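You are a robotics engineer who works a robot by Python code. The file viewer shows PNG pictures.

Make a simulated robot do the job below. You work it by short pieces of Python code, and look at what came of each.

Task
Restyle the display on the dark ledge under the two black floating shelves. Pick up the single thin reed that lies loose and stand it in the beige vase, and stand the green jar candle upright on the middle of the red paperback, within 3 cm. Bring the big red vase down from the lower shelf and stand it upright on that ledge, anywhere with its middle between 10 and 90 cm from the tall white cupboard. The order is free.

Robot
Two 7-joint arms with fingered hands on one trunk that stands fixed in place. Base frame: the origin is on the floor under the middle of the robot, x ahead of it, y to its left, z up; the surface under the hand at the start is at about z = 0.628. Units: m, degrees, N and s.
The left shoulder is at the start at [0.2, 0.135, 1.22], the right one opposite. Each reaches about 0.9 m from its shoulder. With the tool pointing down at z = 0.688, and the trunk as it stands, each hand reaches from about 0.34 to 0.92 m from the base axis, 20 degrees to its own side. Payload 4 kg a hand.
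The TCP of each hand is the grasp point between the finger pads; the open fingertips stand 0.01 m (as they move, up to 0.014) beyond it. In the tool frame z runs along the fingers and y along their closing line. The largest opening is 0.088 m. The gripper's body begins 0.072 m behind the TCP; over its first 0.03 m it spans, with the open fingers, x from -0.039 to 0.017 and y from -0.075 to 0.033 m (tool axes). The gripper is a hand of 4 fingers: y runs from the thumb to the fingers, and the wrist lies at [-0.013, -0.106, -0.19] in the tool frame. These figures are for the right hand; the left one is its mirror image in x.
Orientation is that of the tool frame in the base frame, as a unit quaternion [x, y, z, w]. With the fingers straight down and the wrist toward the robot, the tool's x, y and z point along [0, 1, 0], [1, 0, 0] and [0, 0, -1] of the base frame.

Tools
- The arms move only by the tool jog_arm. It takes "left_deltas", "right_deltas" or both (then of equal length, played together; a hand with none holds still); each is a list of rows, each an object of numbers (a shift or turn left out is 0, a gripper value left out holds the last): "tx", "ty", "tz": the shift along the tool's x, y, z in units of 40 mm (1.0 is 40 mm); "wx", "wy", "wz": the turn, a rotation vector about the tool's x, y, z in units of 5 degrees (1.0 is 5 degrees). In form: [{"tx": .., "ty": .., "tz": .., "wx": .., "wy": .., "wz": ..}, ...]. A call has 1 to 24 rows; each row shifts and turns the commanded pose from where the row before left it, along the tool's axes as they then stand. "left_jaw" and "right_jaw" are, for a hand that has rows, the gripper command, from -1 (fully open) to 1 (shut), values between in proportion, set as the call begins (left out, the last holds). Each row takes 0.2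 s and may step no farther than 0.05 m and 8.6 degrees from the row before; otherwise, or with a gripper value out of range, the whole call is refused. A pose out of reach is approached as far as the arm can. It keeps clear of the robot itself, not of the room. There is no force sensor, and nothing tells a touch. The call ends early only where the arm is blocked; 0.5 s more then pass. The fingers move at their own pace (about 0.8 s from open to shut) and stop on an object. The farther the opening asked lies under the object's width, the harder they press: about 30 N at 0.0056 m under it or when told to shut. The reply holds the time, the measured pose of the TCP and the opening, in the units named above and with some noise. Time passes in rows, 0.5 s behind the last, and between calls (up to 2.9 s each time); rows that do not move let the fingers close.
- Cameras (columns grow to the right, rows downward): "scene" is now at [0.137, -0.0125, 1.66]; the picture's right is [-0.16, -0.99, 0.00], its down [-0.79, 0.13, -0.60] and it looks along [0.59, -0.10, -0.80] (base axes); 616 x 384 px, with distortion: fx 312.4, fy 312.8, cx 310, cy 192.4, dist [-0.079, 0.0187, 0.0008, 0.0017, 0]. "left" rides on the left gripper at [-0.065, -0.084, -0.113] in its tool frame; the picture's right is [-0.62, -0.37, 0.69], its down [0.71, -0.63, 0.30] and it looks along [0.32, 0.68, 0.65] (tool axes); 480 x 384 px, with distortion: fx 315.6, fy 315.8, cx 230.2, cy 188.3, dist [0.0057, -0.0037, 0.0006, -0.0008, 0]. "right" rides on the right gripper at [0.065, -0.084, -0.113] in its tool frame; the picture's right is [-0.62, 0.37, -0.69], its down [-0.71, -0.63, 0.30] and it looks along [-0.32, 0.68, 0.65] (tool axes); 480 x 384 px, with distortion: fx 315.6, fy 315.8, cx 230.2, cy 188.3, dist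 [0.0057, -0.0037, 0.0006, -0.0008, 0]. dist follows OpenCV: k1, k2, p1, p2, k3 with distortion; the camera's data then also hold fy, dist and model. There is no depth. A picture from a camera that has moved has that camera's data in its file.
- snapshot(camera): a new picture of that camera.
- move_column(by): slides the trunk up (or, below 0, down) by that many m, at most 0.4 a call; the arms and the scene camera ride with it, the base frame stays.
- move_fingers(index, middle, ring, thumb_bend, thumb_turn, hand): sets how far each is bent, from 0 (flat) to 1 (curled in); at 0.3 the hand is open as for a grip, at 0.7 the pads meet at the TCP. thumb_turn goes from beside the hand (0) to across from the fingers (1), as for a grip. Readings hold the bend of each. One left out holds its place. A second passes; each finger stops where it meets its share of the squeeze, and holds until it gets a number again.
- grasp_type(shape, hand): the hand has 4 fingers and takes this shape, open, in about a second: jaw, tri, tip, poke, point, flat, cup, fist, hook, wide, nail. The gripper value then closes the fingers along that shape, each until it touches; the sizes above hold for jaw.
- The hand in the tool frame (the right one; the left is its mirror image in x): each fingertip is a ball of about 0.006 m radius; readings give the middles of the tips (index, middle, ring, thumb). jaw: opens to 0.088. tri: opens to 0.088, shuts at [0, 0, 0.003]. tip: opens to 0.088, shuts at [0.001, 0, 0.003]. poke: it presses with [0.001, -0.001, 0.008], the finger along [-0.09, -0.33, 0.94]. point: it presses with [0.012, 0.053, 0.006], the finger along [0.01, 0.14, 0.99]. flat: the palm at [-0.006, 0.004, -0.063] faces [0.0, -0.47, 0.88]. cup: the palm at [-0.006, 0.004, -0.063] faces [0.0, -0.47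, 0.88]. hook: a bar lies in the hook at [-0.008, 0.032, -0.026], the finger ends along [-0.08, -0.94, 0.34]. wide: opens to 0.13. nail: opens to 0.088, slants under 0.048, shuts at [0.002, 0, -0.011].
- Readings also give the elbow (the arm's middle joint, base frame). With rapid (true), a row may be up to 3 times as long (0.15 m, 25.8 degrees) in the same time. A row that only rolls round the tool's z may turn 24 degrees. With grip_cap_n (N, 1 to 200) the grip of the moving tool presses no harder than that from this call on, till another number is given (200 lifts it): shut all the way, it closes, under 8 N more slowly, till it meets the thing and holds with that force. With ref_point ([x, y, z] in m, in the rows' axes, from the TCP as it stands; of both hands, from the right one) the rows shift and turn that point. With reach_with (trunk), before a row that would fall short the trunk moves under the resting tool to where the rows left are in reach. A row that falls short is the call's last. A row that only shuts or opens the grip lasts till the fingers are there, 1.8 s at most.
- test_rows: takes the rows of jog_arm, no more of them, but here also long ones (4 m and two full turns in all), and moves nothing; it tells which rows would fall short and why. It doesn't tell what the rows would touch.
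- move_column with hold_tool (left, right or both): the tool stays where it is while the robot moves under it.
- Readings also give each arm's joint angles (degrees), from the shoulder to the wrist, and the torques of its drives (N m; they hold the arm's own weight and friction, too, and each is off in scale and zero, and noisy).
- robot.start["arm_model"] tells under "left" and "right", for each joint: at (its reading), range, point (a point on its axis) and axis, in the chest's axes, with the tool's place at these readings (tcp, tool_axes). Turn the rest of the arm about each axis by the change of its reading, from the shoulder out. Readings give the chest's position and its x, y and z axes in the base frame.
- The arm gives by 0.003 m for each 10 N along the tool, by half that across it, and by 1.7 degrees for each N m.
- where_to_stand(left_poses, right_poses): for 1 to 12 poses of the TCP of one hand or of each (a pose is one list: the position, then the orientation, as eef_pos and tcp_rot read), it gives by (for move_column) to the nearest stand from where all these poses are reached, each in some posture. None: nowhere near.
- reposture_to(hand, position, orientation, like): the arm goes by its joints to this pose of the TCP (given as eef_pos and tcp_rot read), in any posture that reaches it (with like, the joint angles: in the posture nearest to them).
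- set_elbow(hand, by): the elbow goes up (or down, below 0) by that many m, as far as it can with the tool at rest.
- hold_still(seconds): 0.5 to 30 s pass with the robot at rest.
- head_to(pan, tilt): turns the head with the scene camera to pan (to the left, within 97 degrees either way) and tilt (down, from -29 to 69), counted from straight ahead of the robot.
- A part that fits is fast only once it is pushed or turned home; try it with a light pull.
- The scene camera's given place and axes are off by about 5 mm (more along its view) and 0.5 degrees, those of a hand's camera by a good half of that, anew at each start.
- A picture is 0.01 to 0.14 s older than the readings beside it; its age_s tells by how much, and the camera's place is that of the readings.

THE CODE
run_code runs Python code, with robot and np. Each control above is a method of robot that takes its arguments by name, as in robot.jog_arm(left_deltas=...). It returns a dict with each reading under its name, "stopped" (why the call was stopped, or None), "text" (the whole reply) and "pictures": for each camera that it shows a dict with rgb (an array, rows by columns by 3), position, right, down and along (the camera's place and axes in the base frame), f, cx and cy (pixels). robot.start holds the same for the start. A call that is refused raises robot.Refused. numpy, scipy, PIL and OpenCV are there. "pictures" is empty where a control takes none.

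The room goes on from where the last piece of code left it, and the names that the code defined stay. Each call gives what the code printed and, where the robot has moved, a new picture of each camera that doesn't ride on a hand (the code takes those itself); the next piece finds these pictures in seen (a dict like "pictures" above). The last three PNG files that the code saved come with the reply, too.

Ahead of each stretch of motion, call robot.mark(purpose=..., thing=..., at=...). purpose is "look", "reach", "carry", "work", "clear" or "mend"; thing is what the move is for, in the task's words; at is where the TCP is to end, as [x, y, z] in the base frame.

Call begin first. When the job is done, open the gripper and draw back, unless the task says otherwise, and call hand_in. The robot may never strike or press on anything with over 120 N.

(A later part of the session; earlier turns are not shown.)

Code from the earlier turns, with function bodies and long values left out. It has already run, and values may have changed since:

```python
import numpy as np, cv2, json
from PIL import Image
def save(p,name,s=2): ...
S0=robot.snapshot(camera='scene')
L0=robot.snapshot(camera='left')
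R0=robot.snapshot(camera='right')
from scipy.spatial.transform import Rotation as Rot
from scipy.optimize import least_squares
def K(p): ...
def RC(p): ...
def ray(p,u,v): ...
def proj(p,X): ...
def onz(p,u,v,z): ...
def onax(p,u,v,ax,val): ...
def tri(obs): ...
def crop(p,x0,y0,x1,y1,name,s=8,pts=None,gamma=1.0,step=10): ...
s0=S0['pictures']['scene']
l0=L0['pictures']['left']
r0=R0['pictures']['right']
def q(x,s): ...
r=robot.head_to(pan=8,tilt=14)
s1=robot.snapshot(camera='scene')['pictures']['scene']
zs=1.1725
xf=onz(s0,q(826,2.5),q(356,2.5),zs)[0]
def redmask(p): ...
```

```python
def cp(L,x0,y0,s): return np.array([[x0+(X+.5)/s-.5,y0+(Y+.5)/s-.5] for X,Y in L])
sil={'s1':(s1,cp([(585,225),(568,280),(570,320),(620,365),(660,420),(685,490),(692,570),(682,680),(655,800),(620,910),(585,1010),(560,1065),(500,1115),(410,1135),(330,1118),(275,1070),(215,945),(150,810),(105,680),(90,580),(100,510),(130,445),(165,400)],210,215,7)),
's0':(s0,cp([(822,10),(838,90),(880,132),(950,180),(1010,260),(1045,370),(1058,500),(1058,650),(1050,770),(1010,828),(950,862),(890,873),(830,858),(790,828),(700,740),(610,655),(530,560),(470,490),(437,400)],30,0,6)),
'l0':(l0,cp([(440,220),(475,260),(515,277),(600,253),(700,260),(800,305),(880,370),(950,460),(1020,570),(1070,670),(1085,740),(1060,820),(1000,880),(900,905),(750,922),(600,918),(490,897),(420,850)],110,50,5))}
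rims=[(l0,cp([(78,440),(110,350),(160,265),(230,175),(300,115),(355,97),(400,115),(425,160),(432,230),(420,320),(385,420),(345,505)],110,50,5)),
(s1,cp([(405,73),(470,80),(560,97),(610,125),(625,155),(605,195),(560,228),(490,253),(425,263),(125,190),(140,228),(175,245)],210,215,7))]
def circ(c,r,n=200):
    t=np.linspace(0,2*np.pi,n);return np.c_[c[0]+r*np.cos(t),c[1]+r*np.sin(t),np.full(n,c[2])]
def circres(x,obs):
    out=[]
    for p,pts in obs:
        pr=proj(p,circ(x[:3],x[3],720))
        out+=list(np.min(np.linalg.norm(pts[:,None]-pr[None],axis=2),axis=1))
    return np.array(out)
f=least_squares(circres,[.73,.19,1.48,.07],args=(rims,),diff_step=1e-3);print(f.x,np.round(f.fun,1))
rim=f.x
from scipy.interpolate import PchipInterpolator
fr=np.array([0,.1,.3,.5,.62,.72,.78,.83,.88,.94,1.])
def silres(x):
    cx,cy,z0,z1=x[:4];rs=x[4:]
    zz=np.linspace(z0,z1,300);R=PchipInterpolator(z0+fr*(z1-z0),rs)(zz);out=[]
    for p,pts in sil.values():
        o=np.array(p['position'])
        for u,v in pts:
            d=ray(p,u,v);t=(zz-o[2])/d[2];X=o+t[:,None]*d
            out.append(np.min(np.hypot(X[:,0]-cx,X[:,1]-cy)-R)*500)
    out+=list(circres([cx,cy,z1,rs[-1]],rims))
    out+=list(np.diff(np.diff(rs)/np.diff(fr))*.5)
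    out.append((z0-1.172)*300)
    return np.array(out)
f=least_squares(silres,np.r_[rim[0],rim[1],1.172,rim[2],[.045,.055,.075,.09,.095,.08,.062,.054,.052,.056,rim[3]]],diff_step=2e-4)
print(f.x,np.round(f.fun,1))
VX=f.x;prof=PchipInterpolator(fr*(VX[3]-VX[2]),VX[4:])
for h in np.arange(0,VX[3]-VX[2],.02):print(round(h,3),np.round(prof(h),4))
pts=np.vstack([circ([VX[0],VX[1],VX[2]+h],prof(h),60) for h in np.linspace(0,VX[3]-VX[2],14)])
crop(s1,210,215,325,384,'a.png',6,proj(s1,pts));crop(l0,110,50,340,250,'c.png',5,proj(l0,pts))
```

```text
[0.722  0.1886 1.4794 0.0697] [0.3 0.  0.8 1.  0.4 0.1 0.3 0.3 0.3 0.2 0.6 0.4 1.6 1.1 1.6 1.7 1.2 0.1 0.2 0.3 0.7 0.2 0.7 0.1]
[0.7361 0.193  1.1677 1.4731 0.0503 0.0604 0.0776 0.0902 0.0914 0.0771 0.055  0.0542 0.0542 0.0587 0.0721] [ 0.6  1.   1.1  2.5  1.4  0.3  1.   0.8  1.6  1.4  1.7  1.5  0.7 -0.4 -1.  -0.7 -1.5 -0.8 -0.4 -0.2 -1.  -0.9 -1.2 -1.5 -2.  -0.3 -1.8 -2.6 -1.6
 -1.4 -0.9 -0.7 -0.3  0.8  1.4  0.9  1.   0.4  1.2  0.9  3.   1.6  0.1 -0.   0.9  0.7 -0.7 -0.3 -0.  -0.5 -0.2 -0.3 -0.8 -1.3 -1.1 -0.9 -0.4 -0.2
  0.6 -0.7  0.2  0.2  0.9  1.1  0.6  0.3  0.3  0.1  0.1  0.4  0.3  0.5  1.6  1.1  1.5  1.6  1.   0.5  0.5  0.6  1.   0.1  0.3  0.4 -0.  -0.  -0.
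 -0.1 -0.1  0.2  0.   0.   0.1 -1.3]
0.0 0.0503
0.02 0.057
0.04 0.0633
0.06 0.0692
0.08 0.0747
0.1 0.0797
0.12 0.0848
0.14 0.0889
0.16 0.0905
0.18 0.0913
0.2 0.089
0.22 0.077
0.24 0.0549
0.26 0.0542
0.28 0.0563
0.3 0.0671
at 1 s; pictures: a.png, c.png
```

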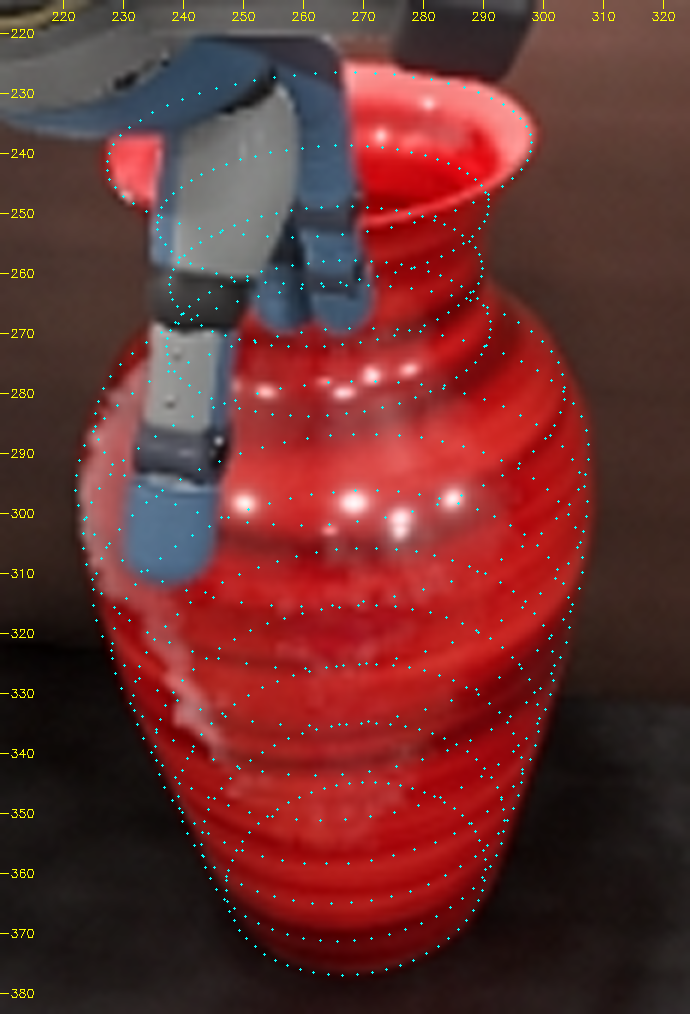

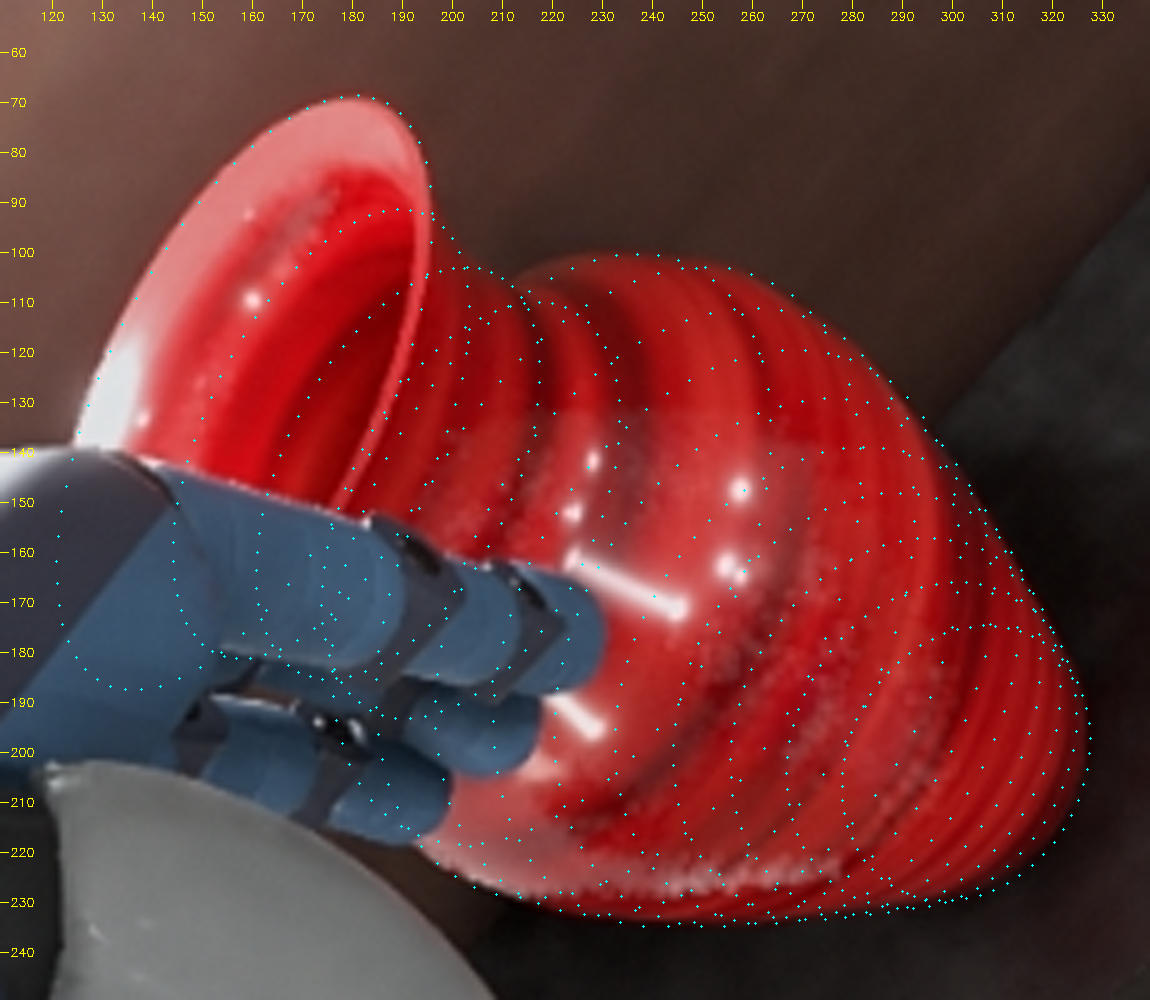

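```python
from scipy.spatial.transform import Slerp, RotationSpline
from scipy.interpolate import CubicSpline
def Rz(a): return Rot.from_euler('z',a,degrees=True)
def Rx(a): return Rot.from_euler('x',a,degrees=True)
def Ry(a): return Rot.from_euler('y',a,degrees=True)
RD=Rot.from_matrix(np.array([[0,1,0],[1,0,0],[0,0,-1.]]).T)
last=r
CMD={h:(np.array(robot.start[h+'_eef_pos']),RD) for h in('left','right')}
CMD['left']=(np.array([0.4999,0.1406,1.5135]),RD)
def meas(h,r=None):
    r=r or last; return np.array(r[h+'_eef_pos']),Rot.from_quat(r[h+'_tcp_rot'])
def dense(wps,m=400):
    P=np.array([w[0] for w in wps]);Rs=Rot.concatenate([w[1] for w in wps])
    d=[max(np.linalg.norm(P[i+1]-P[i])/.05,np.degrees((Rs[i].inv()*Rs[i+1]).magnitude())/8.6,1e-3) for i in range(len(P)-1)]
    t=np.r_[0,np.cumsum(d)];s=np.linspace(0,t[-1],m)
    if len(P)==2: return P[0]+(P[1]-P[0])*(s/t[-1])[:,None],Slerp(t,Rs)(s)
    rv=(Rs*Rs[0].inv()).as_rotvec()
    return PchipInterpolator(t,P)(s),Rot.from_rotvec(PchipInterpolator(t,rv)(s))*Rs[0]
def ease(n,a=.25,b=.25):
    t=np.linspace(0,1,2001);v=np.minimum(1,np.minimum((t+.02)/max(a,1e-6),(1.02-t)/max(b,1e-6)));s=np.r_[0,np.cumsum((v[1:]+v[:-1])/2)];s/=s[-1]
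    return np.interp(np.linspace(0,1,n+1),t,s)
def path(wps,n,a=.25,b=.25):
    P,Rs=dense(wps)
    d=np.maximum(np.linalg.norm(np.diff(P,axis=0),axis=1)/.05,np.degrees((Rs[:-1].inv()*Rs[1:]).magnitude())/8.6)+1e-9
    c=np.r_[0,np.cumsum(d)];c/=c[-1];s=np.clip(ease(n,a,b),0,1)
    PP=np.array([np.interp(s,c,P[:,k]) for k in range(3)]).T;RR=Slerp(c,Rs)(s)
    return [(PP[i],RR[i]) for i in range(n+1)]
def rows(poses):
    out=[]
    for (p0,R0),(p1,R1) in zip(poses[:-1],poses[1:]):
        t=R0.inv().apply(p1-p0)/.04;w=np.degrees((R0.inv()*R1).as_rotvec())/5
        out.append(dict(zip(('tx','ty','tz','wx','wy','wz'),[round(float(x),5) for x in np.r_[t,w]])))
    return out
def stat(poses):
    return (round(max(np.linalg.norm(b[0]-a[0]) for a,b in zip(poses[:-1],poses[1:])),4),round(max(np.degrees((a[1].inv()*b[1]).magnitude()) for a,b in zip(poses[:-1],poses[1:])),2))
def test(left=None,right=None):
    kw={}
    if left: kw['left_deltas']=rows(left);print('L',stat(left))
    if right: kw['right_deltas']=rows(right);print('R',stat(right))
    t=robot.test_rows(**kw);print(t['text']);return t
def show(r):
    print('t',r['time'],'stopped',r['stopped'],'chest',r['chest position'])
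    for h in('left','right'):
        p,R=meas(h,r);print(h,p,'err',p-CMD[h][0],np.degrees((R*CMD[h][1].inv()).as_rotvec()).round(1),'open',r[h+'_opening'],'bend',r[h+'_bend'],'\n   q',r[h+'_joint angles'],'tq',r[h+'_joint torques'],'elbow',r[h+'_elbow'])
def go(left=None,right=None,**kw):
    global last
    if left: kw['left_deltas']=rows(left)
    if right: kw['right_deltas']=rows(right)
    last=robot.jog_arm(**kw)
    if left: CMD['left']=left[-1]
    if right: CMD['right']=right[-1]
    show(last);return last
def snap(c): return robot.snapshot(camera=c)['pictures'][c]
def wrist(h,pose): return pose[0]+pose[1].apply([-.013 if h=='right' else .013,-.106,-.19])
def cam(h,pose): return pose[0]+pose[1].apply([.065 if h=='right' else -.065,-.084,-.113])
YAW=22
RL=Rz(YAW)*Rx(-90)*RD;RR_=Rz(YAW)*Rx(90)*RD
NC=np.array([.734,.192,1.170+.269])
def collar(c,back,front=0):
    return ((c-RL.apply([0,front,back]),RL),(c-RR_.apply([0,front,back]),RR_))
gl,gr=collar(NC,.024)
pl,pr=collar(NC,.085,.015)
print(gl[0],gr[0],wrist('left',gl),wrist('right',gr),wrist('left',pl),wrist('right',pr))
mid=lambda A,B,t: Slerp([0,1],Rot.concatenate([A,B]))(t)
PL=path([CMD['left'],(np.array([.565,.235,1.46]),mid(RD,RL,.6)),pl],17)
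PR=path([CMD['right'],(np.array([.66,-.06,1.46]),mid(RD,RR_,.62)),pr],17)
test(PL,PR)
for a,b in zip(PL,PR): print(a[0],wrist('left',a),'|',b[0],wrist('right',b))
def pq(p): return [float(x) for x in np.r_[p[0],p[1].as_quat()]]
C2=np.array([.50,.21,NC[2]+.02]);C3=np.array([.64,.23,.628+.269])
print(robot.where_to_stand(left_poses=[pq(collar(c,.024)[0]) for c in(NC,C2)],right_poses=[pq(collar(c,.024)[1]) for c in(NC,C2)])['text'])
print(robot.where_to_stand(left_poses=[pq(collar(c,.024)[0]) for c in(C3,)],right_poses=[pq(collar(c,.024)[1]) for c in(C3,)])['text'])
test(PL+[gl,collar(C2,.024)[0],collar(C2-[0,0,.12],.024)[0],collar(C3+[0,0,.4],.024)[0]],PR+[gr,collar(C2,.024)[1],collar(C2-[0,0,.12],.024)[1],collar(C3+[0,0,.4],.024)[1]])
```

```text
[0.725  0.2143 1.439 ] [0.743  0.1697 1.439 ] [0.5556 0.3507 1.426 ] [ 0.7159 -0.0461  1.426 ] [0.5188 0.4016 1.426 ] [ 0.7248 -0.1083  1.426 ]
L (np.float64(0.0251), np.float64(6.87))
R (np.float64(0.038), np.float64(6.88))
every row is in reach
left fingertips at the last pose, as now bent (base frame): [[0.734, 0.281, 1.445], [0.735, 0.281, 1.431], [0.734, 0.283, 1.417], [0.642, 0.245, 1.44]]
right fingertips at the last pose, as now bent (base frame): [[0.796, 0.128, 1.445], [0.796, 0.13, 1.431], [0.797, 0.127, 1.417], [0.704, 0.09, 1.44]]
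[0.4999 0.1406 1.5135] [0.3939 0.1536 1.7035] | [ 0.5903 -0.2872  1.5272] [ 0.4843 -0.3002  1.7172]
[0.5    0.1436 1.5119] [0.393  0.1605 1.7011] | [ 0.5908 -0.2824  1.5251] [ 0.4857 -0.3003  1.7152]
[0.5005 0.1502 1.5083] [0.3915 0.1754 1.6954] | [ 0.5922 -0.2719  1.5206] [ 0.4892 -0.3003  1.7106]
[0.5023 0.1599 1.503 ] [0.3901 0.1978 1.686 ] | [ 0.5951 -0.2553  1.5139] [ 0.4955 -0.2998  1.7026]
[0.5065 0.1726 1.4962] [0.3897 0.2269 1.672 ] | [ 0.6002 -0.2322  1.5052] [ 0.5055 -0.2983  1.6901]
[0.5131 0.1857 1.4889] [0.3911 0.2571 1.6548] | [ 0.6074 -0.2058  1.4962] [ 0.5185 -0.2949  1.6741]
[0.5217 0.1979 1.4821] [0.3943 0.285  1.636 ] | [ 0.6159 -0.1785  1.4877] [ 0.5332 -0.2897  1.656 ]
[0.5317 0.2091 1.4757] [0.3988 0.3103 1.6158] | [ 0.6255 -0.1506  1.4799] [ 0.5492 -0.2823  1.6358]
[0.5428 0.2193 1.4697] [0.4046 0.3327 1.5943] | [ 0.6361 -0.1219  1.4727] [ 0.5663 -0.2726  1.6139]
[0.5547 0.2283 1.4642] [0.4112 0.352  1.572 ] | [ 0.6473 -0.0926  1.4663] [ 0.5841 -0.2602  1.5905]
[0.567  0.2362 1.4592] [0.4184 0.368  1.5489] | [ 0.6589 -0.0628  1.4605] [ 0.6023 -0.245   1.5658]
[0.5829 0.2433 1.4546] [0.4295 0.381  1.5252] | [ 0.6721 -0.0321  1.4553] [ 0.6218 -0.2265  1.54  ]
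[0.6034 0.2498 1.4503] [0.4454 0.3911 1.5012] | [ 0.6882 -0.0002  1.4505] [ 0.6441 -0.2042  1.5132]
[0.6274 0.2556 1.4463] [0.4654 0.398  1.4772] | [0.7066 0.0328 1.4463] [ 0.6684 -0.1781  1.4857]
[0.6514 0.2601 1.443 ] [0.486  0.4015 1.4559] | [0.7248 0.0634 1.4429] [ 0.6914 -0.1512  1.4608]
[0.6701 0.263  1.4409] [0.5025 0.4023 1.4403] | [0.7387 0.0862 1.4407] [ 0.7087 -0.1297  1.4427]
[0.6825 0.2645 1.4396] [0.5136 0.402  1.4304] | [0.7478 0.1009 1.4395] [ 0.7198 -0.1151  1.4312]
[0.6883 0.2652 1.439 ] [0.5188 0.4016 1.426 ] | [0.7519 0.1076 1.439 ] [ 0.7248 -0.1083  1.426 ]
by: 0.0
by: -0.1
L (np.float64(0.2355), np.float64(6.87))
R (np.float64(0.2355), np.float64(6.88))
every row is in reach
left fingertips at the last pose, as now bent (base frame): [[0.677, 0.268, 1.303], [0.678, 0.268, 1.289], [0.677, 0.271, 1.275], [0.585, 0.232, 1.298]]
right fingertips at the last pose, as now bent (base frame): [[0.693, 0.228, 1.303], [0.693, 0.23, 1.289], [0.694, 0.227, 1.275], [0.601, 0.19, 1.298]]
at 1 s; pictures: scene
```

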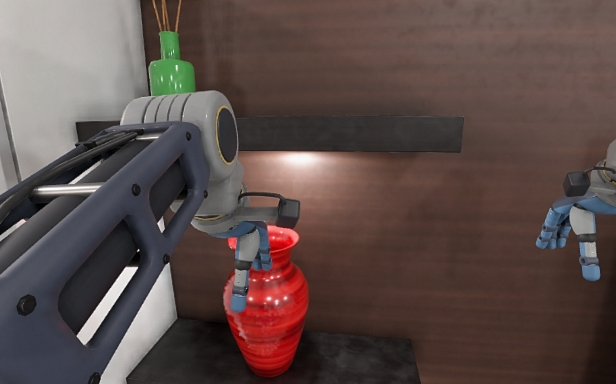

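```python
YAW=20
RL=Rz(YAW)*Rx(-90)*RD;RR_=Rz(YAW)*Rx(90)*RD
pl,pr=collar(NC,.08,.025)
PL=path([CMD['left'],(np.array([.565,.235,1.46]),mid(RD,RL,.6)),pl],17)
PR=path([CMD['right'],(np.array([.655,-.06,1.46]),mid(RD,RR_,.62)),pr],17)
t=test(PL,PR)
robot.mark(purpose='reach',thing='big red vase',at=[float(x) for x in collar(NC,.024)[0][0]])
r=robot.grasp_type(shape='wide',hand='left');r=robot.grasp_type(shape='wide',hand='right')
print(r['left_fingertips'],r['right_fingertips'])
go(PL,PR)
s2,l2,r2=snap('scene'),snap('left'),snap('right')
save(s2,'s.png',2.5);save(l2,'l.png',2);save(r2,'r.png',2)
```

```text
L (np.float64(0.0238), np.float64(6.84))
R (np.float64(0.0372), np.float64(6.85))
every row is in reach
left fingertips at the last pose, as now bent (base frame): [[0.729, 0.273, 1.445], [0.731, 0.273, 1.431], [0.73, 0.275, 1.417], [0.636, 0.24, 1.44]]
right fingertips at the last pose, as now bent (base frame): [[0.782, 0.127, 1.445], [0.783, 0.129, 1.431], [0.784, 0.126, 1.417], [0.689, 0.092, 1.44]]
[[-0.0053, 0.0705, -0.0138], [0.0086, 0.0713, -0.0106], [0.0228, 0.072, -0.0143], [0.0003, -0.071, -0.0139]] [[0.0046, 0.0686, -0.0095], [-0.0086, 0.07, -0.0101], [-0.0233, 0.069, -0.013], [-0.0002, -0.0704, -0.0122]]
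t 7.8 stopped None chest [0.2013, -0.0001, 1.2189]
left [0.6833 0.2579 1.4408] err [ 0.0002 -0.0007  0.0018] [-0.   0.2 -0.1] open 0.1299 bend [0.14, 0.15, 0.12, 0.0, 1.0] 
   q [1.7, 18.2, -46.5, 107.5, 106.3, 87.8, -29.2] tq [-0.38, -10.54, -1.44, -5.28, 0.75, 0.41, -0.08] elbow [0.3363, 0.1652, 1.5522]
right [0.7356 0.1077 1.439 ] err [-0.0023 -0.0006  0.    ] [-0.   0.1 -0.2] open 0.1296 bend [0.13, 0.15, 0.12, 0.0, 1.0] 
   q [10.2, 27.5, 19.2, 88.0, 92.6, 64.6, -26.5] tq [-0.19, -18.5, 2.04, -3.57, 0.7, 0.3, -0.05] elbow [0.3978, -0.159, 1.5239]
at 8 s; pictures: scene, s.png, l.png, r.png
```

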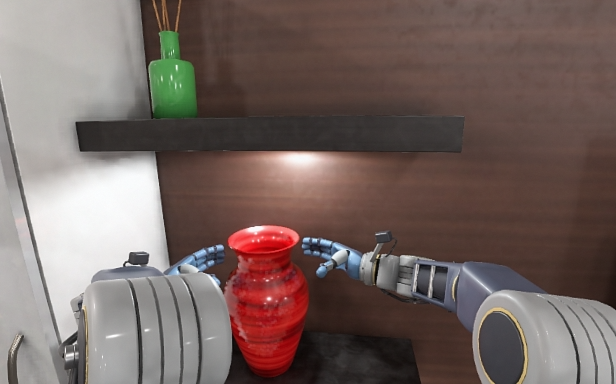

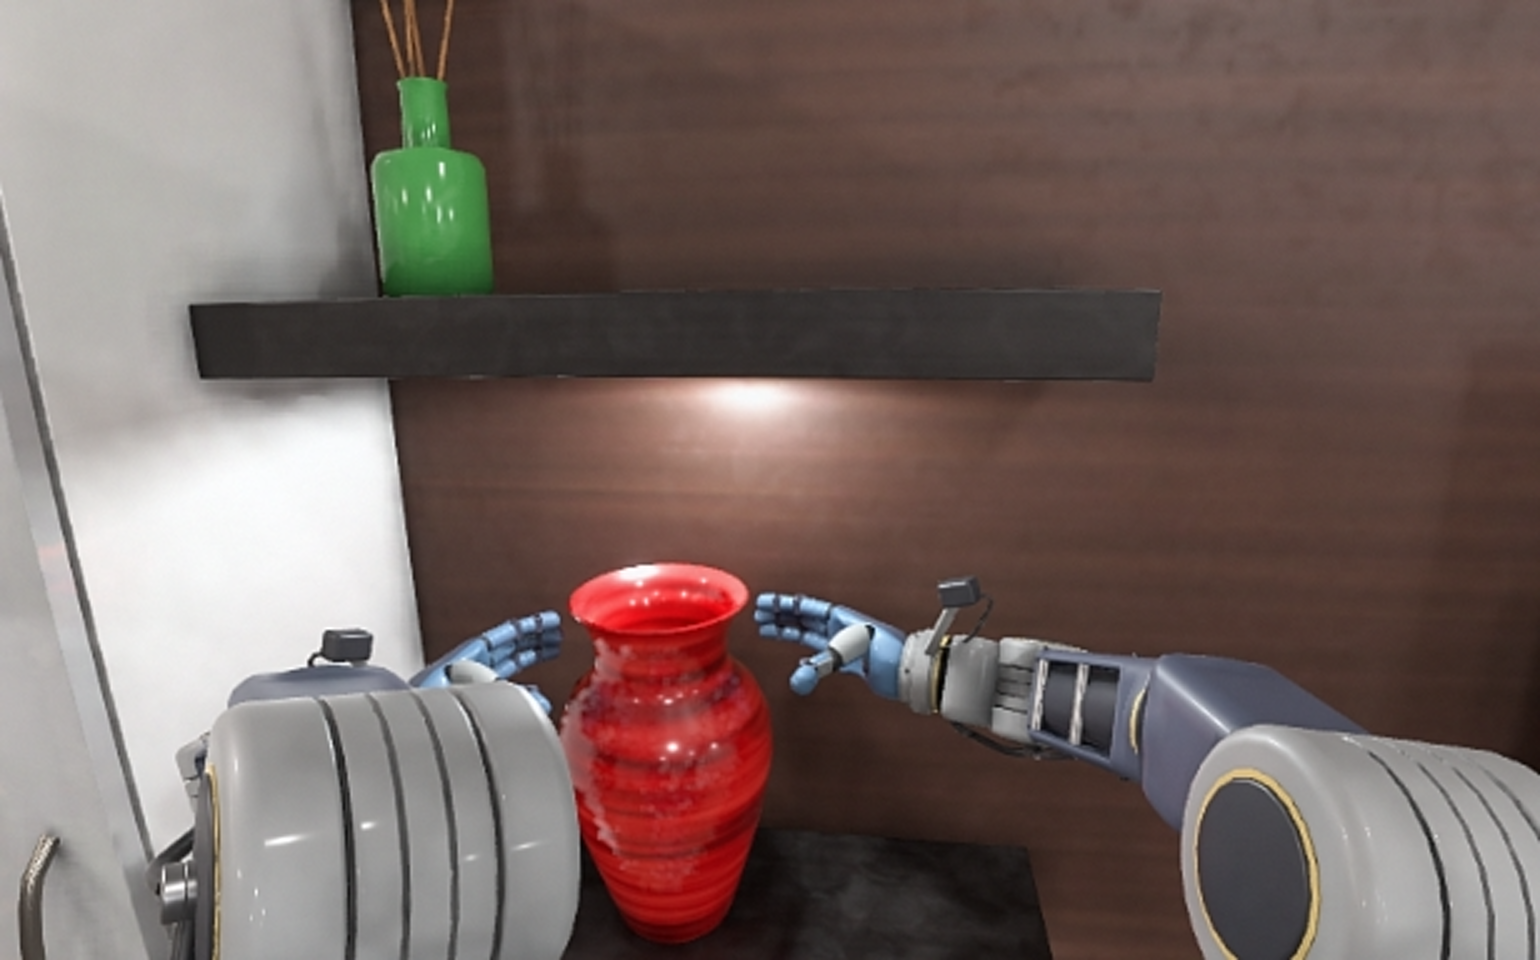

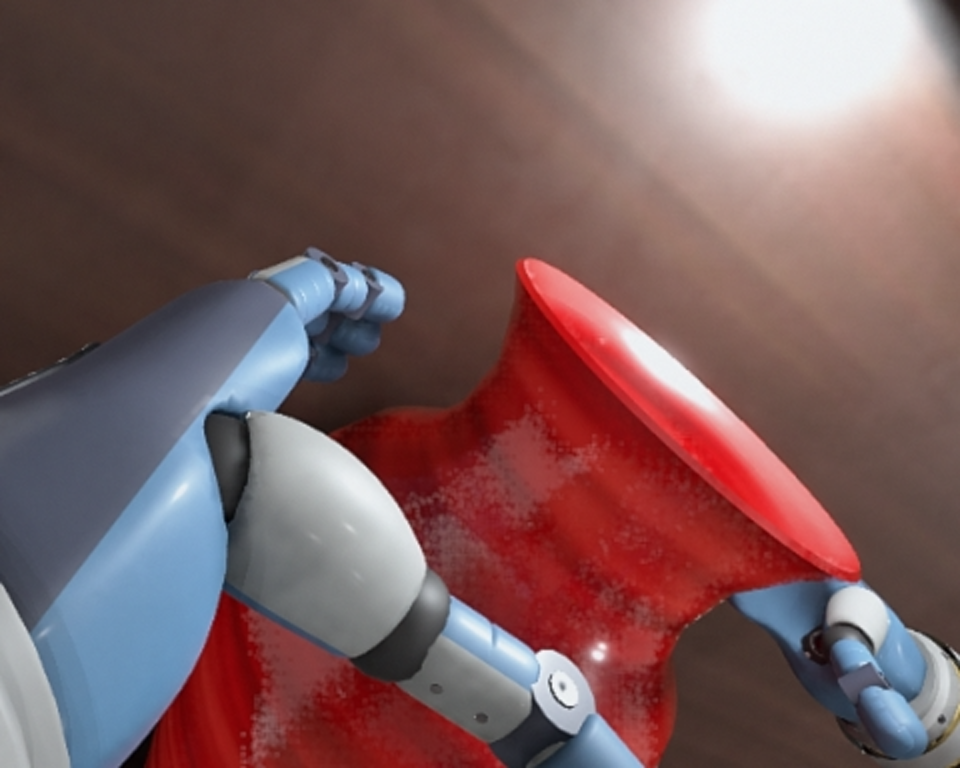

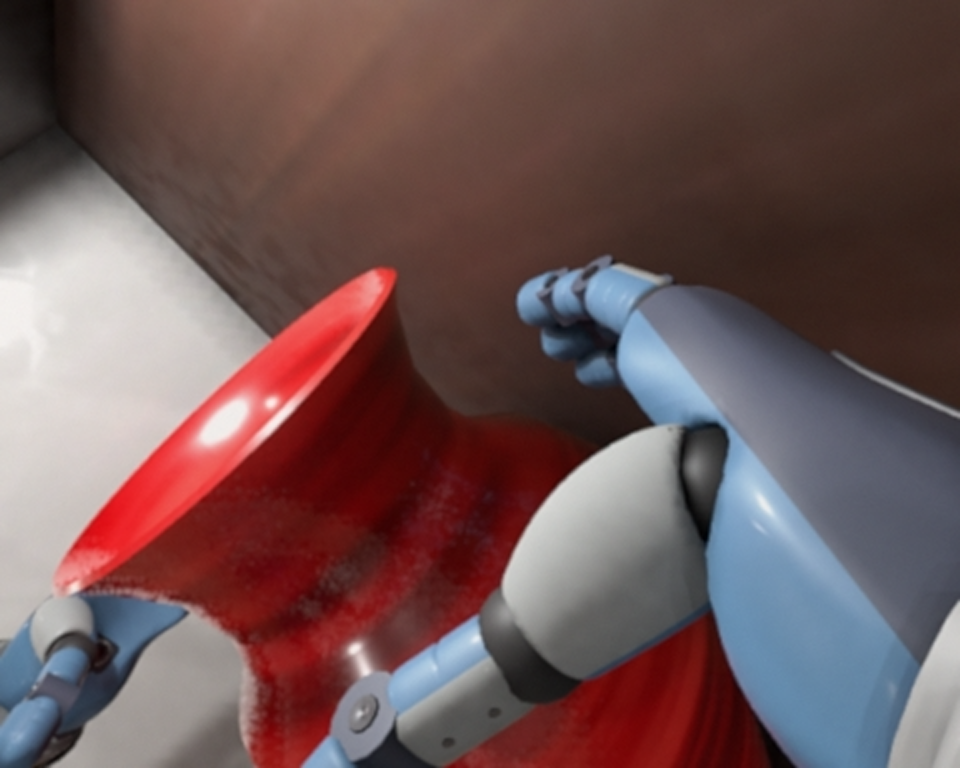

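```python
silN=[(l2,cp([(514,300),(505,340),(485,380),(460,404),(420,406),(380,411),(340,430),(810,581),(770,587),(730,598),(700,616),(679,636),(673,660),(677,700),(668,750)],0,0,2)),
(r2,cp([(398,310),(408,345),(425,385),(455,412),(500,415),(550,424),(595,443),(110,590),(150,596),(200,607),(228,630),(243,655),(240,700),(241,740),(715,630),(745,700),(768,755)],0,0,2))]
rimN=[(l2,cp([(517,265),(530,258),(570,277),(640,328),(720,399),(800,482),(845,540),(860,570),(850,581),(800,557),(720,494),(640,422),(570,347),(530,297)],0,0,2)),
(r2,cp([(396,275),(382,268),(340,288),(270,342),(190,416),(110,501),(68,555),(54,585),(66,594),(110,575),(190,507),(270,438),(345,362),(385,308)],0,0,2))]
f=least_squares(circres,[.73,.19,1.475,.07],args=(rimN,),diff_step=1e-3);print(f.x,np.round(f.fun,1))
hs=np.array([.13,.11,.095,.08,.07,.06,.05,.04,.03,.02,.01,0.])
def silres2(x):
    cx,cy,z1=x[:3];rs=x[3:]
    zz=np.linspace(z1-.13,z1,500);R=PchipInterpolator(z1-hs,rs)(zz);out=[]
    for p,pts in silN:
        o=np.array(p['position'])
        for u,v in pts:
            d=ray(p,u,v);t=(zz-o[2])/d[2];X=o+t[:,None]*d
            out.append(np.min(np.hypot(X[:,0]-cx,X[:,1]-cy)-R)*1500)
    out+=list(circres([cx,cy,z1,rs[-1]],rimN))
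    out+=list(np.diff(np.diff(rs)/np.diff(-hs))*1.5)
    out.append((rs[0]-.09)*500)
    return np.array(out)
f=least_squares(silres2,np.r_[f.x[:3],prof(.305-hs)],diff_step=2e-4);print(f.x[:3],np.round(f.fun,1))
for h,rr in zip(hs,f.x[3:]):print(round(f.x[2]-h,4),round(rr,4))
NX=f.x
print('cupboard front edge',onax(s2,q(150,2.5),q(860,2.5),1,.492),onax(s2,q(105,2.5),q(760,2.5),1,.492),onax(s2,q(60,2.5),q(540,2.5),1,.492))
print('handle',onax(s2,q(50,2.5),q(843,2.5),0,.465),onax(s2,q(28,2.5),q(900,2.5),0,.44))
print('wall',onax(s2,q(390,2.5),q(380,2.5),1,.492),tri([(s2,q(390,2.5),q(380,2.5)),(r2,q(57,2),q(122,2))]))
```

```text
[0.7376 0.1898 1.475  0.0743] [0.4 1.3 2.2 3.  3.2 2.7 1.2 1.  4.6 1.2 0.7 0.9 0.8 1.1 5.1 3.  0.4 1.1 0.8 0.3 0.1 0.3 1.7 3.6 1.1 2.1 2.2 0.3]
[0.7342 0.1927 1.4746] [  3.    2.2   3.    2.9   3.1   2.9  -0.1  -3.6  -3.   -0.5  -1.4  -1.5  -0.2  -0.4  -0.2  -0.3  -0.2  -1.2  -1.   -4.2  -1.2 -12.7   1.2   0.7
  -0.3  -0.5  -0.   -1.2   1.4 -12.1   7.   21.3   0.    2.7   3.5   4.2   4.4   4.    2.8   0.8   6.1   3.1   2.4   1.3   1.2   0.5   1.5   0.6
   1.5   1.7   1.1   0.3   0.4   1.7   0.6   3.3   1.3   2.8   3.6   2.1   0.5   0.2  -1.    0.5   0.9   0.2   0.2   0.7  -0.1   0.7  10.4]
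1.3446 0.1108
1.3646 0.092
1.3796 0.0829
1.3946 0.0753
1.4046 0.0638
1.4146 0.0555
1.4246 0.0535
1.4346 0.0529
1.4446 0.0536
1.4546 0.0587
1.4646 0.0633
1.4746 0.0726
cupboard front edge [0.5126 0.492  1.3538] [0.5014 0.492  1.4383] [0.507  0.492  1.5827]
handle [0.465  0.5018 1.4034] [0.44   0.4921 1.3857]
wall [0.8452 0.492  1.6362] (array([0.8352, 0.4774, 1.6484]), [array([ 2.3, -4.6]), array([3.6, 9.4])])
at 8 s; pictures: none, as the robot has not moved
```

```python
NC=np.array([.735,.192,1.4405]);BK=.021
gl,gr=collar(NC,BK);ml,mr=collar(NC,.048,.008)
go(path([CMD['left'],ml,gl],6,.3,.5),path([CMD['right'],mr,gr],6,.3,.5))
tq0={h:np.array(last[h+'_joint torques']) for h in('left','right')}
s3,l3,r3=snap('scene'),snap('left'),snap('right')
crop(s3,170,200,380,384,'s.png',6);save(l3,'l.png',2);save(r3,'r.png',2)
```

```text
t 9.5 stopped None chest [0.2014, -0.0001, 1.2189]
left [0.727  0.2113 1.4406] err [-0.0008 -0.0004  0.0001] [-0.   0.2 -0.1] open 0.1299 bend [0.14, 0.15, 0.12, 0.0, 1.0] 
   q [-3.9, 18.7, -43.0, 105.6, 110.3, 79.3, -29.1] tq [-0.58, -11.76, -1.21, -5.44, 0.73, 0.31, -0.1] elbow [0.343, 0.1505, 1.5535]
right [0.7418 0.1723 1.441 ] err [-0.0004  0.      0.0005] [ 0.   0.1 -0.3] open 0.1296 bend [0.13, 0.15, 0.12, 0.0, 1.0] 
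   q [4.0, 29.6, 21.2, 84.6, 94.2, 57.0, -26.6] tq [-0.39, -19.14, 2.06, -3.76, 0.62, 0.31, -0.13] elbow [0.405, -0.1369, 1.516]
at 9 s; pictures: scene, s.png, l.png, r.png
```

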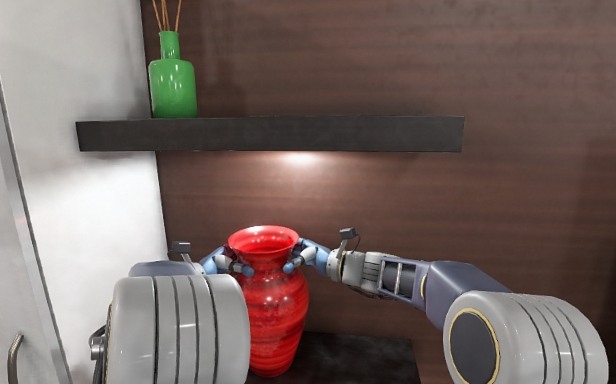

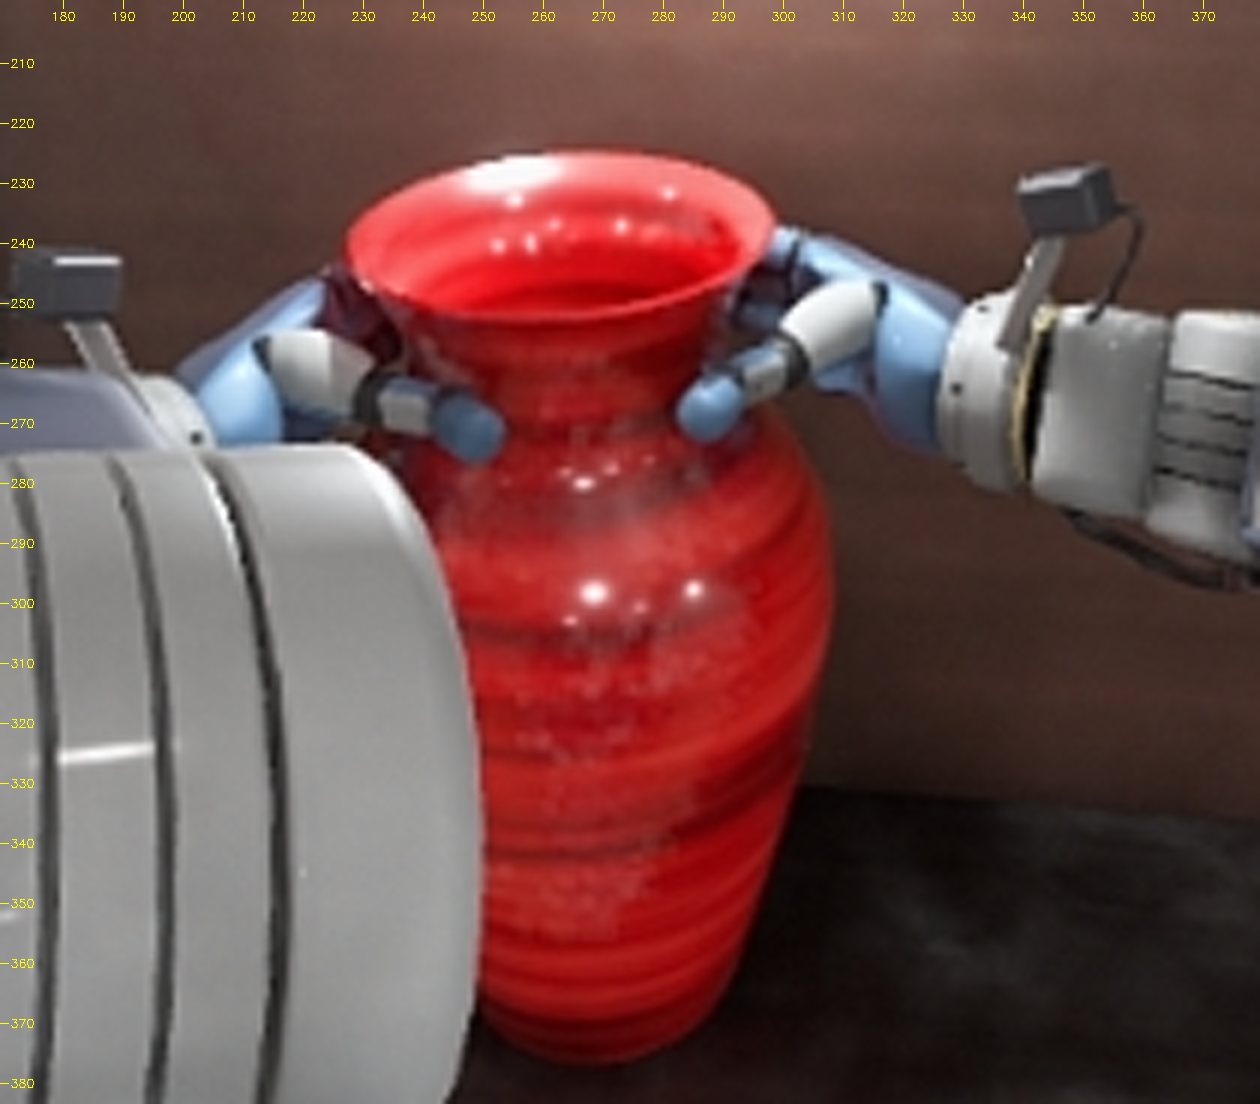

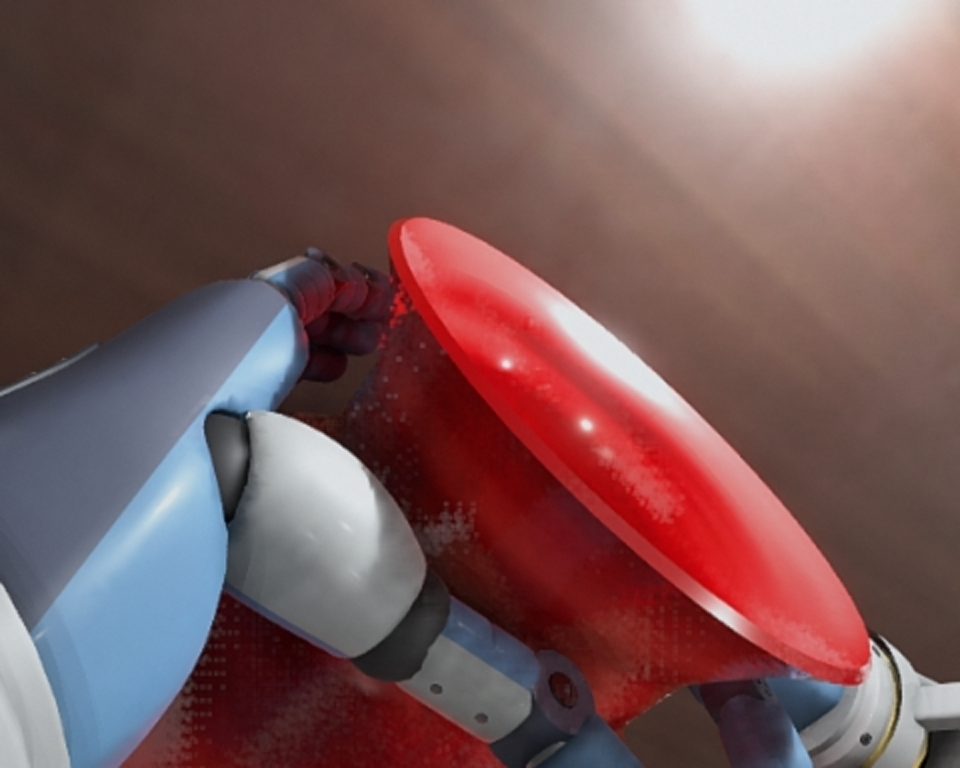

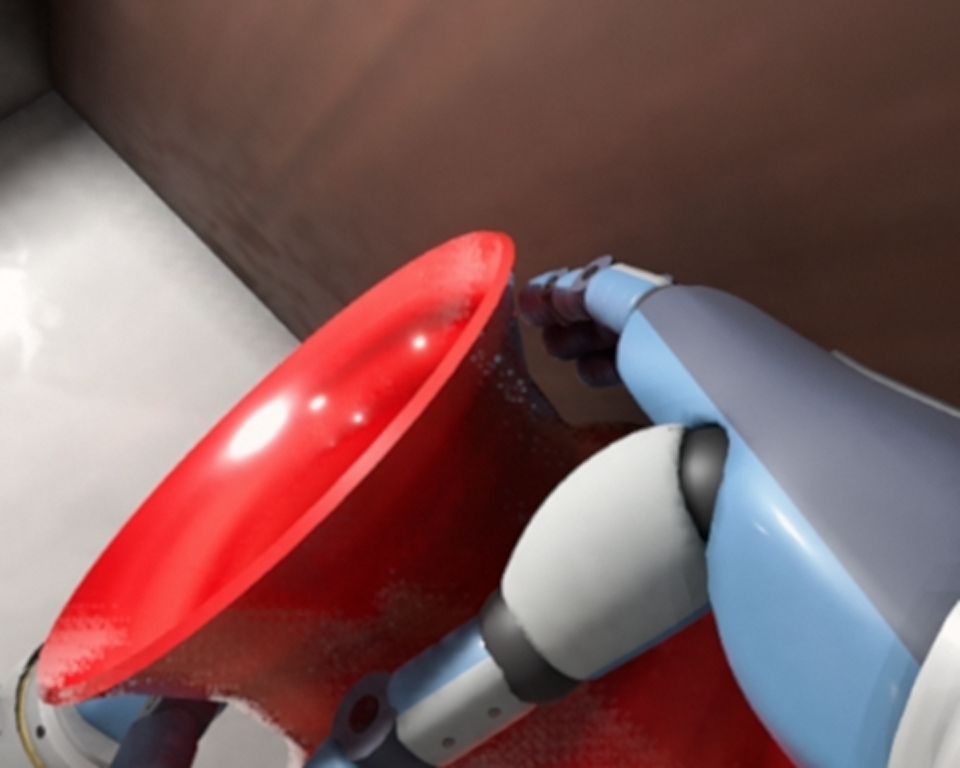

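```python
def hold(h,n): return [CMD[h]]*(n+1)
go(hold('left',4),hold('right',4),left_jaw=-.1,right_jaw=-.1)
for h in('left','right'):
    p,R=meas(h);T=p+R.apply(last[h+'_fingertips']);print(h,last[h+'_fingertips'],np.hypot(*(T[:,:2]-NC[:2]).T))
s4,l4,r4=snap('scene'),snap('left'),snap('right')
crop(s4,170,200,380,384,'s.png',6);save(l4,'l.png',2);save(r4,'r.png',2)
```

```text
t 11.2 stopped None chest [0.2016, -0.0001, 1.2189]
left [0.7275 0.214  1.4423] err [-0.0003  0.0023  0.0018] [-0.1  0.3  0.2] open 0.0951 bend [0.28, 0.29, 0.27, 0.0, 0.97] 
   q [-3.5, 19.0, -43.1, 105.3, 110.4, 79.5, -29.0] tq [-2.4, -11.38, 0.9, -5.65, 0.13, 1.5, -0.07] elbow [0.3445, 0.1509, 1.5541]
right [0.7424 0.1691 1.4407] err [ 0.0002 -0.0032  0.0002] [ 0.  -0.2 -0.1] open 0.0886 bend [0.32, 0.31, 0.29, 0.35, 0.97] 
   q [4.2, 29.7, 21.1, 84.5, 94.2, 57.4, -26.8] tq [-4.33, -18.42, 4.03, -3.58, 0.23, 0.43, 0.02] elbow [0.4104, -0.14, 1.5144]
left [[-0.0048, 0.0506, 0.0015], [0.0092, 0.0522, 0.0029], [0.0229, 0.0538, -0.0012], [-0.0001, -0.0583, -0.0031]] [0.0556 0.0565 0.0595 0.0635]
right [[0.005, 0.0487, 0.0023], [-0.0085, 0.0486, 0.0029], [-0.0227, 0.051, -0.0012], [-0.0005, -0.0538, -0.0002]] [0.0525 0.0523 0.0562 0.0598]
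at 11 s; pictures: scene, s.png, l.png, r.png
```

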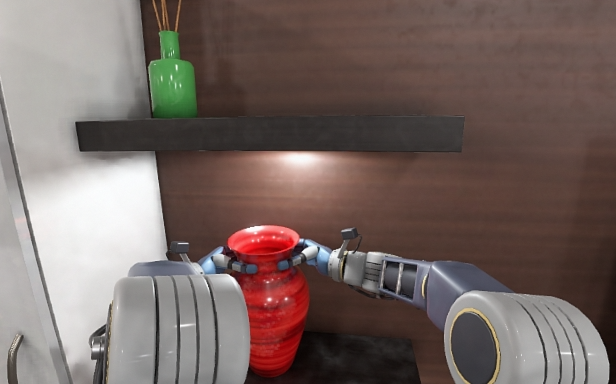

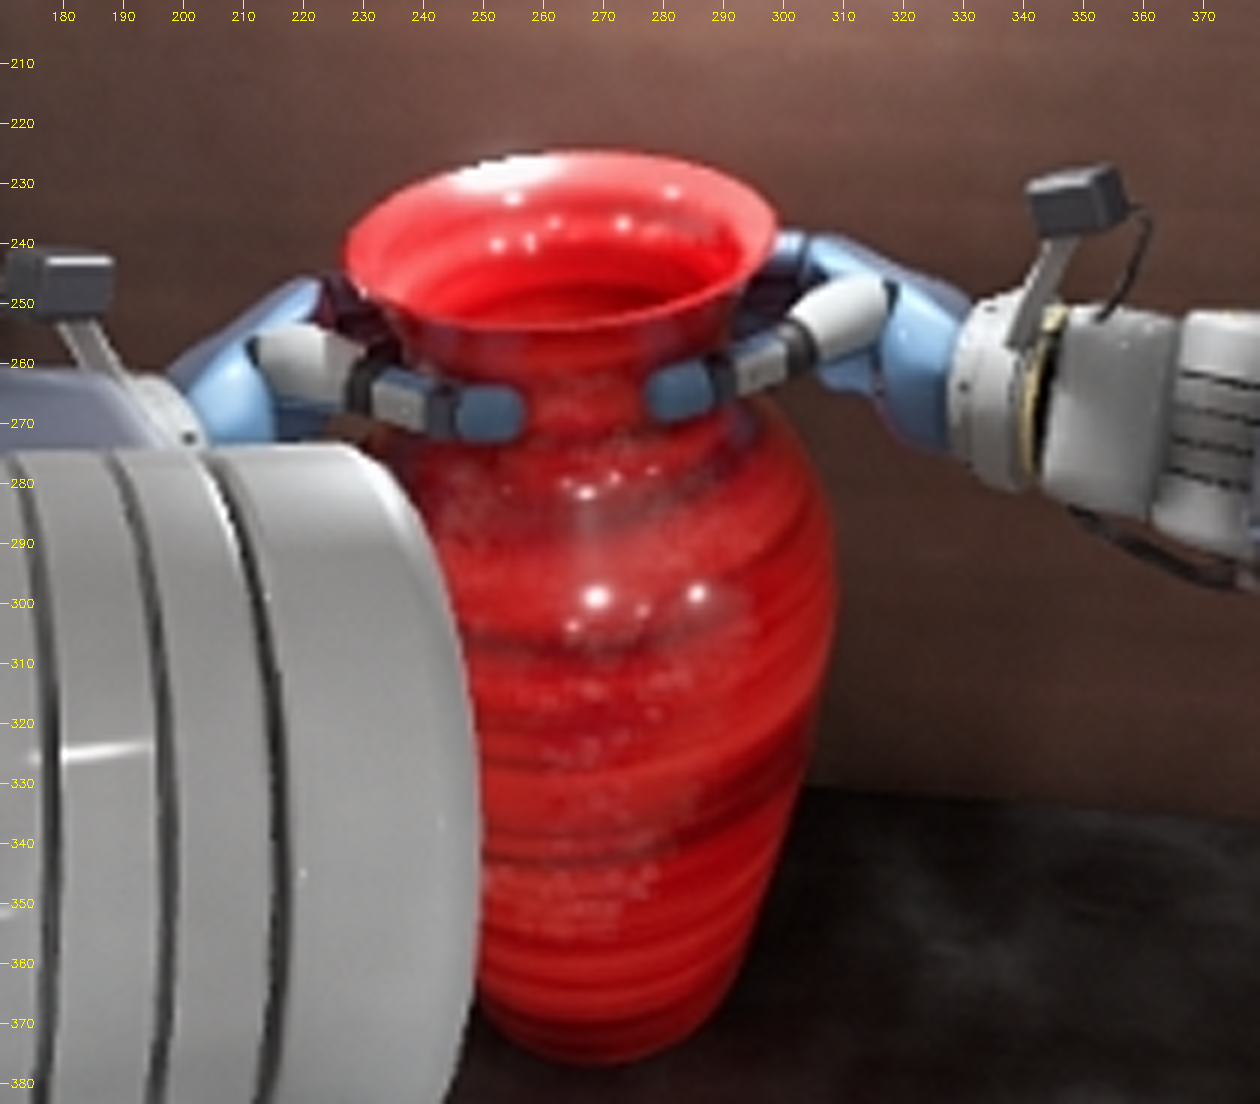

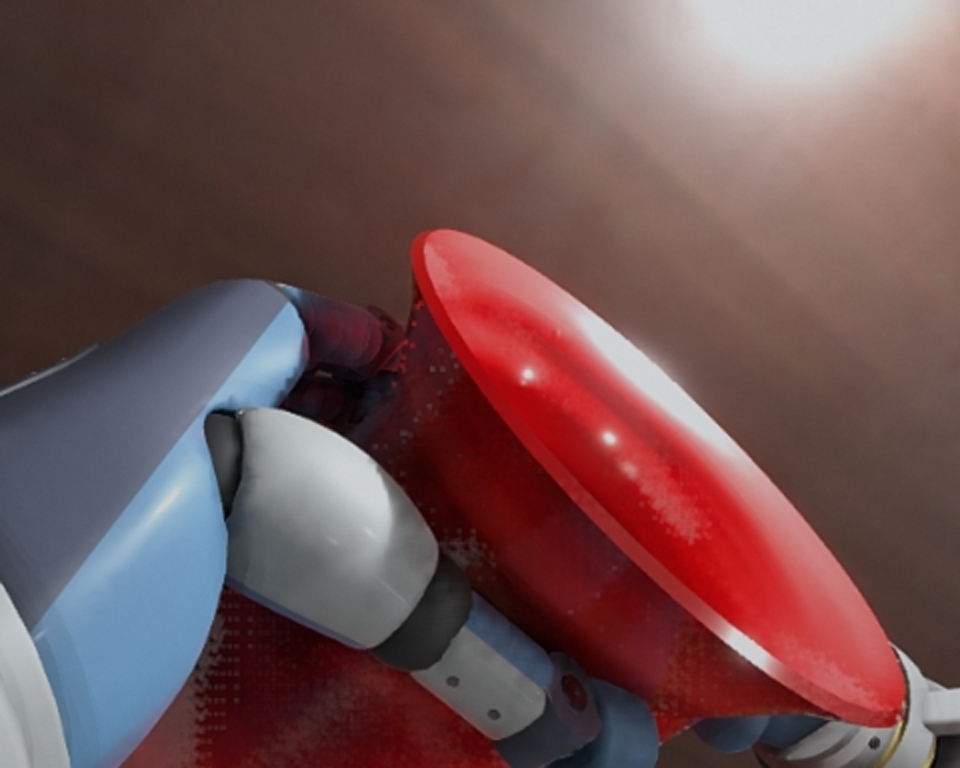

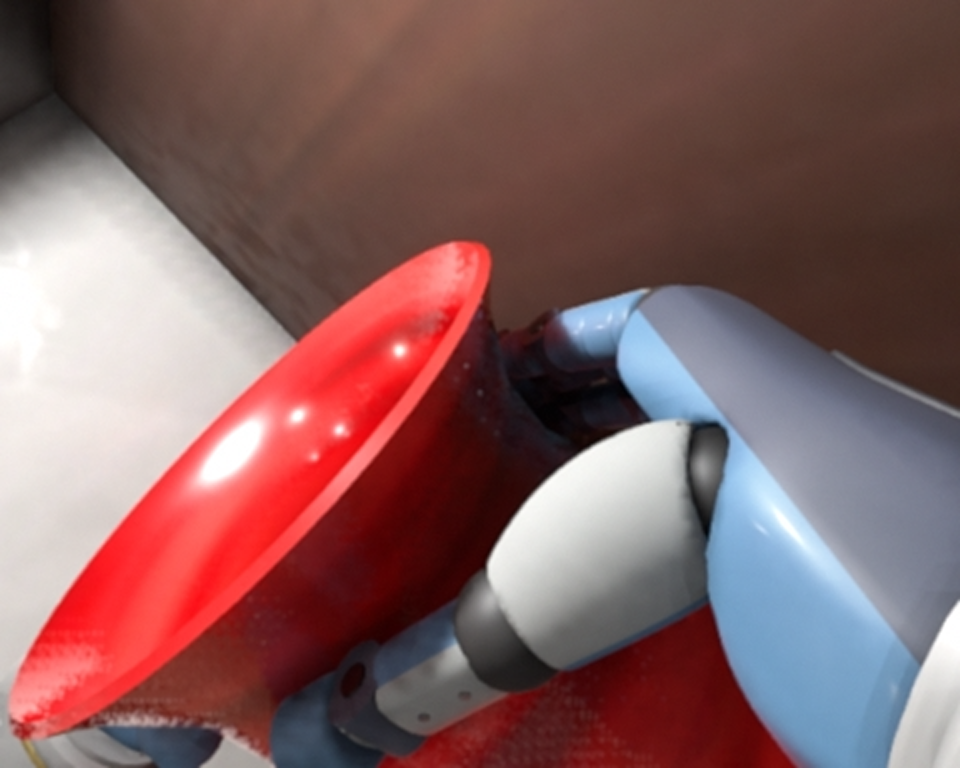

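```python
AM=robot.start['arm_model']
def fk(h,qd,chest):
    m=AM[h];T=np.eye(4);pts=[];axs=[]
    for i in range(7):
        a=np.array(m['axis'][i]);a=a/np.linalg.norm(a);p=np.array(m['point'][i])
        pts.append(T[:3,:3]@p+T[:3,3]+chest);axs.append(T[:3,:3]@a)
        Rm=Rot.from_rotvec(a*np.radians(qd[i]-m['at'][i])).as_matrix();M=np.eye(4);M[:3,:3]=Rm;M[:3,3]=p-Rm@p;T=T@M
    tcp=T[:3,:3]@np.array(m['tcp'])+T[:3,3]+chest
    return tcp,T[:3,:3]@np.array(m['tool_axes']).T,np.array(pts),np.array(axs)
def force(h,r,t0):
    tcp,_,pts,axs=fk(h,r[h+'_joint angles'],np.array(r['chest position']))
    J=np.array([np.cross(a,tcp-p) for a,p in zip(axs,pts)])
    return -np.linalg.lstsq(J,np.array(r[h+'_joint torques'])-t0,rcond=None)[0]
print([force(h,last,tq0[h]) for h in('left','right')])
robot.mark(purpose='carry',thing='big red vase',at=[0.63,0.25,0.90])
C1=NC+[-.004,0,.025]
a,b=collar(C1,BK)
go(path([CMD['left'],a],4,.5,.4),path([CMD['right'],b],4,.5,.4))
print([force(h,last,tq0[h]) for h in('left','right')])
s5,l5,r5=snap('scene'),snap('left'),snap('right')
crop(s5,170,200,380,384,'s.png',6);save(l5,'l.png',2);save(r5,'r.png',2)
```

```text
[array([0.5866, 4.3502, 0.387 ]), array([-1.5792, -7.8404,  0.7789])]
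t 12.5 stopped None chest [0.2017, 0.0, 1.219]
left [0.7237 0.2138 1.4642] err [-0.0001  0.0021 -0.0013] [-0.   0.4  0.2] open 0.0947 bend [0.28, 0.29, 0.28, 0.0, 0.98] 
   q [-5.6, 17.0, -45.4, 103.6, 108.6, 78.3, -25.5] tq [-3.36, -14.33, 0.99, -7.45, 1.55, 1.84, -0.02] elbow [0.3301, 0.1488, 1.5562]
right [0.7383 0.1691 1.4635] err [ 0.0001 -0.0032 -0.002 ] [-0.2  0.2  0. ] open 0.0881 bend [0.32, 0.31, 0.29, 0.3, 0.98] 
   q [4.1, 28.0, 20.9, 82.8, 92.4, 57.1, -22.7] tq [-4.19, -21.79, 4.4, -5.16, 1.82, 0.43, 0.12] elbow [0.4022, -0.138, 1.5234]
[array([-0.0821,  5.4946, -5.5238]), array([-1.2388, -7.0424, -4.8269])]
at 12 s; pictures: scene, s.png, l.png, r.png
```

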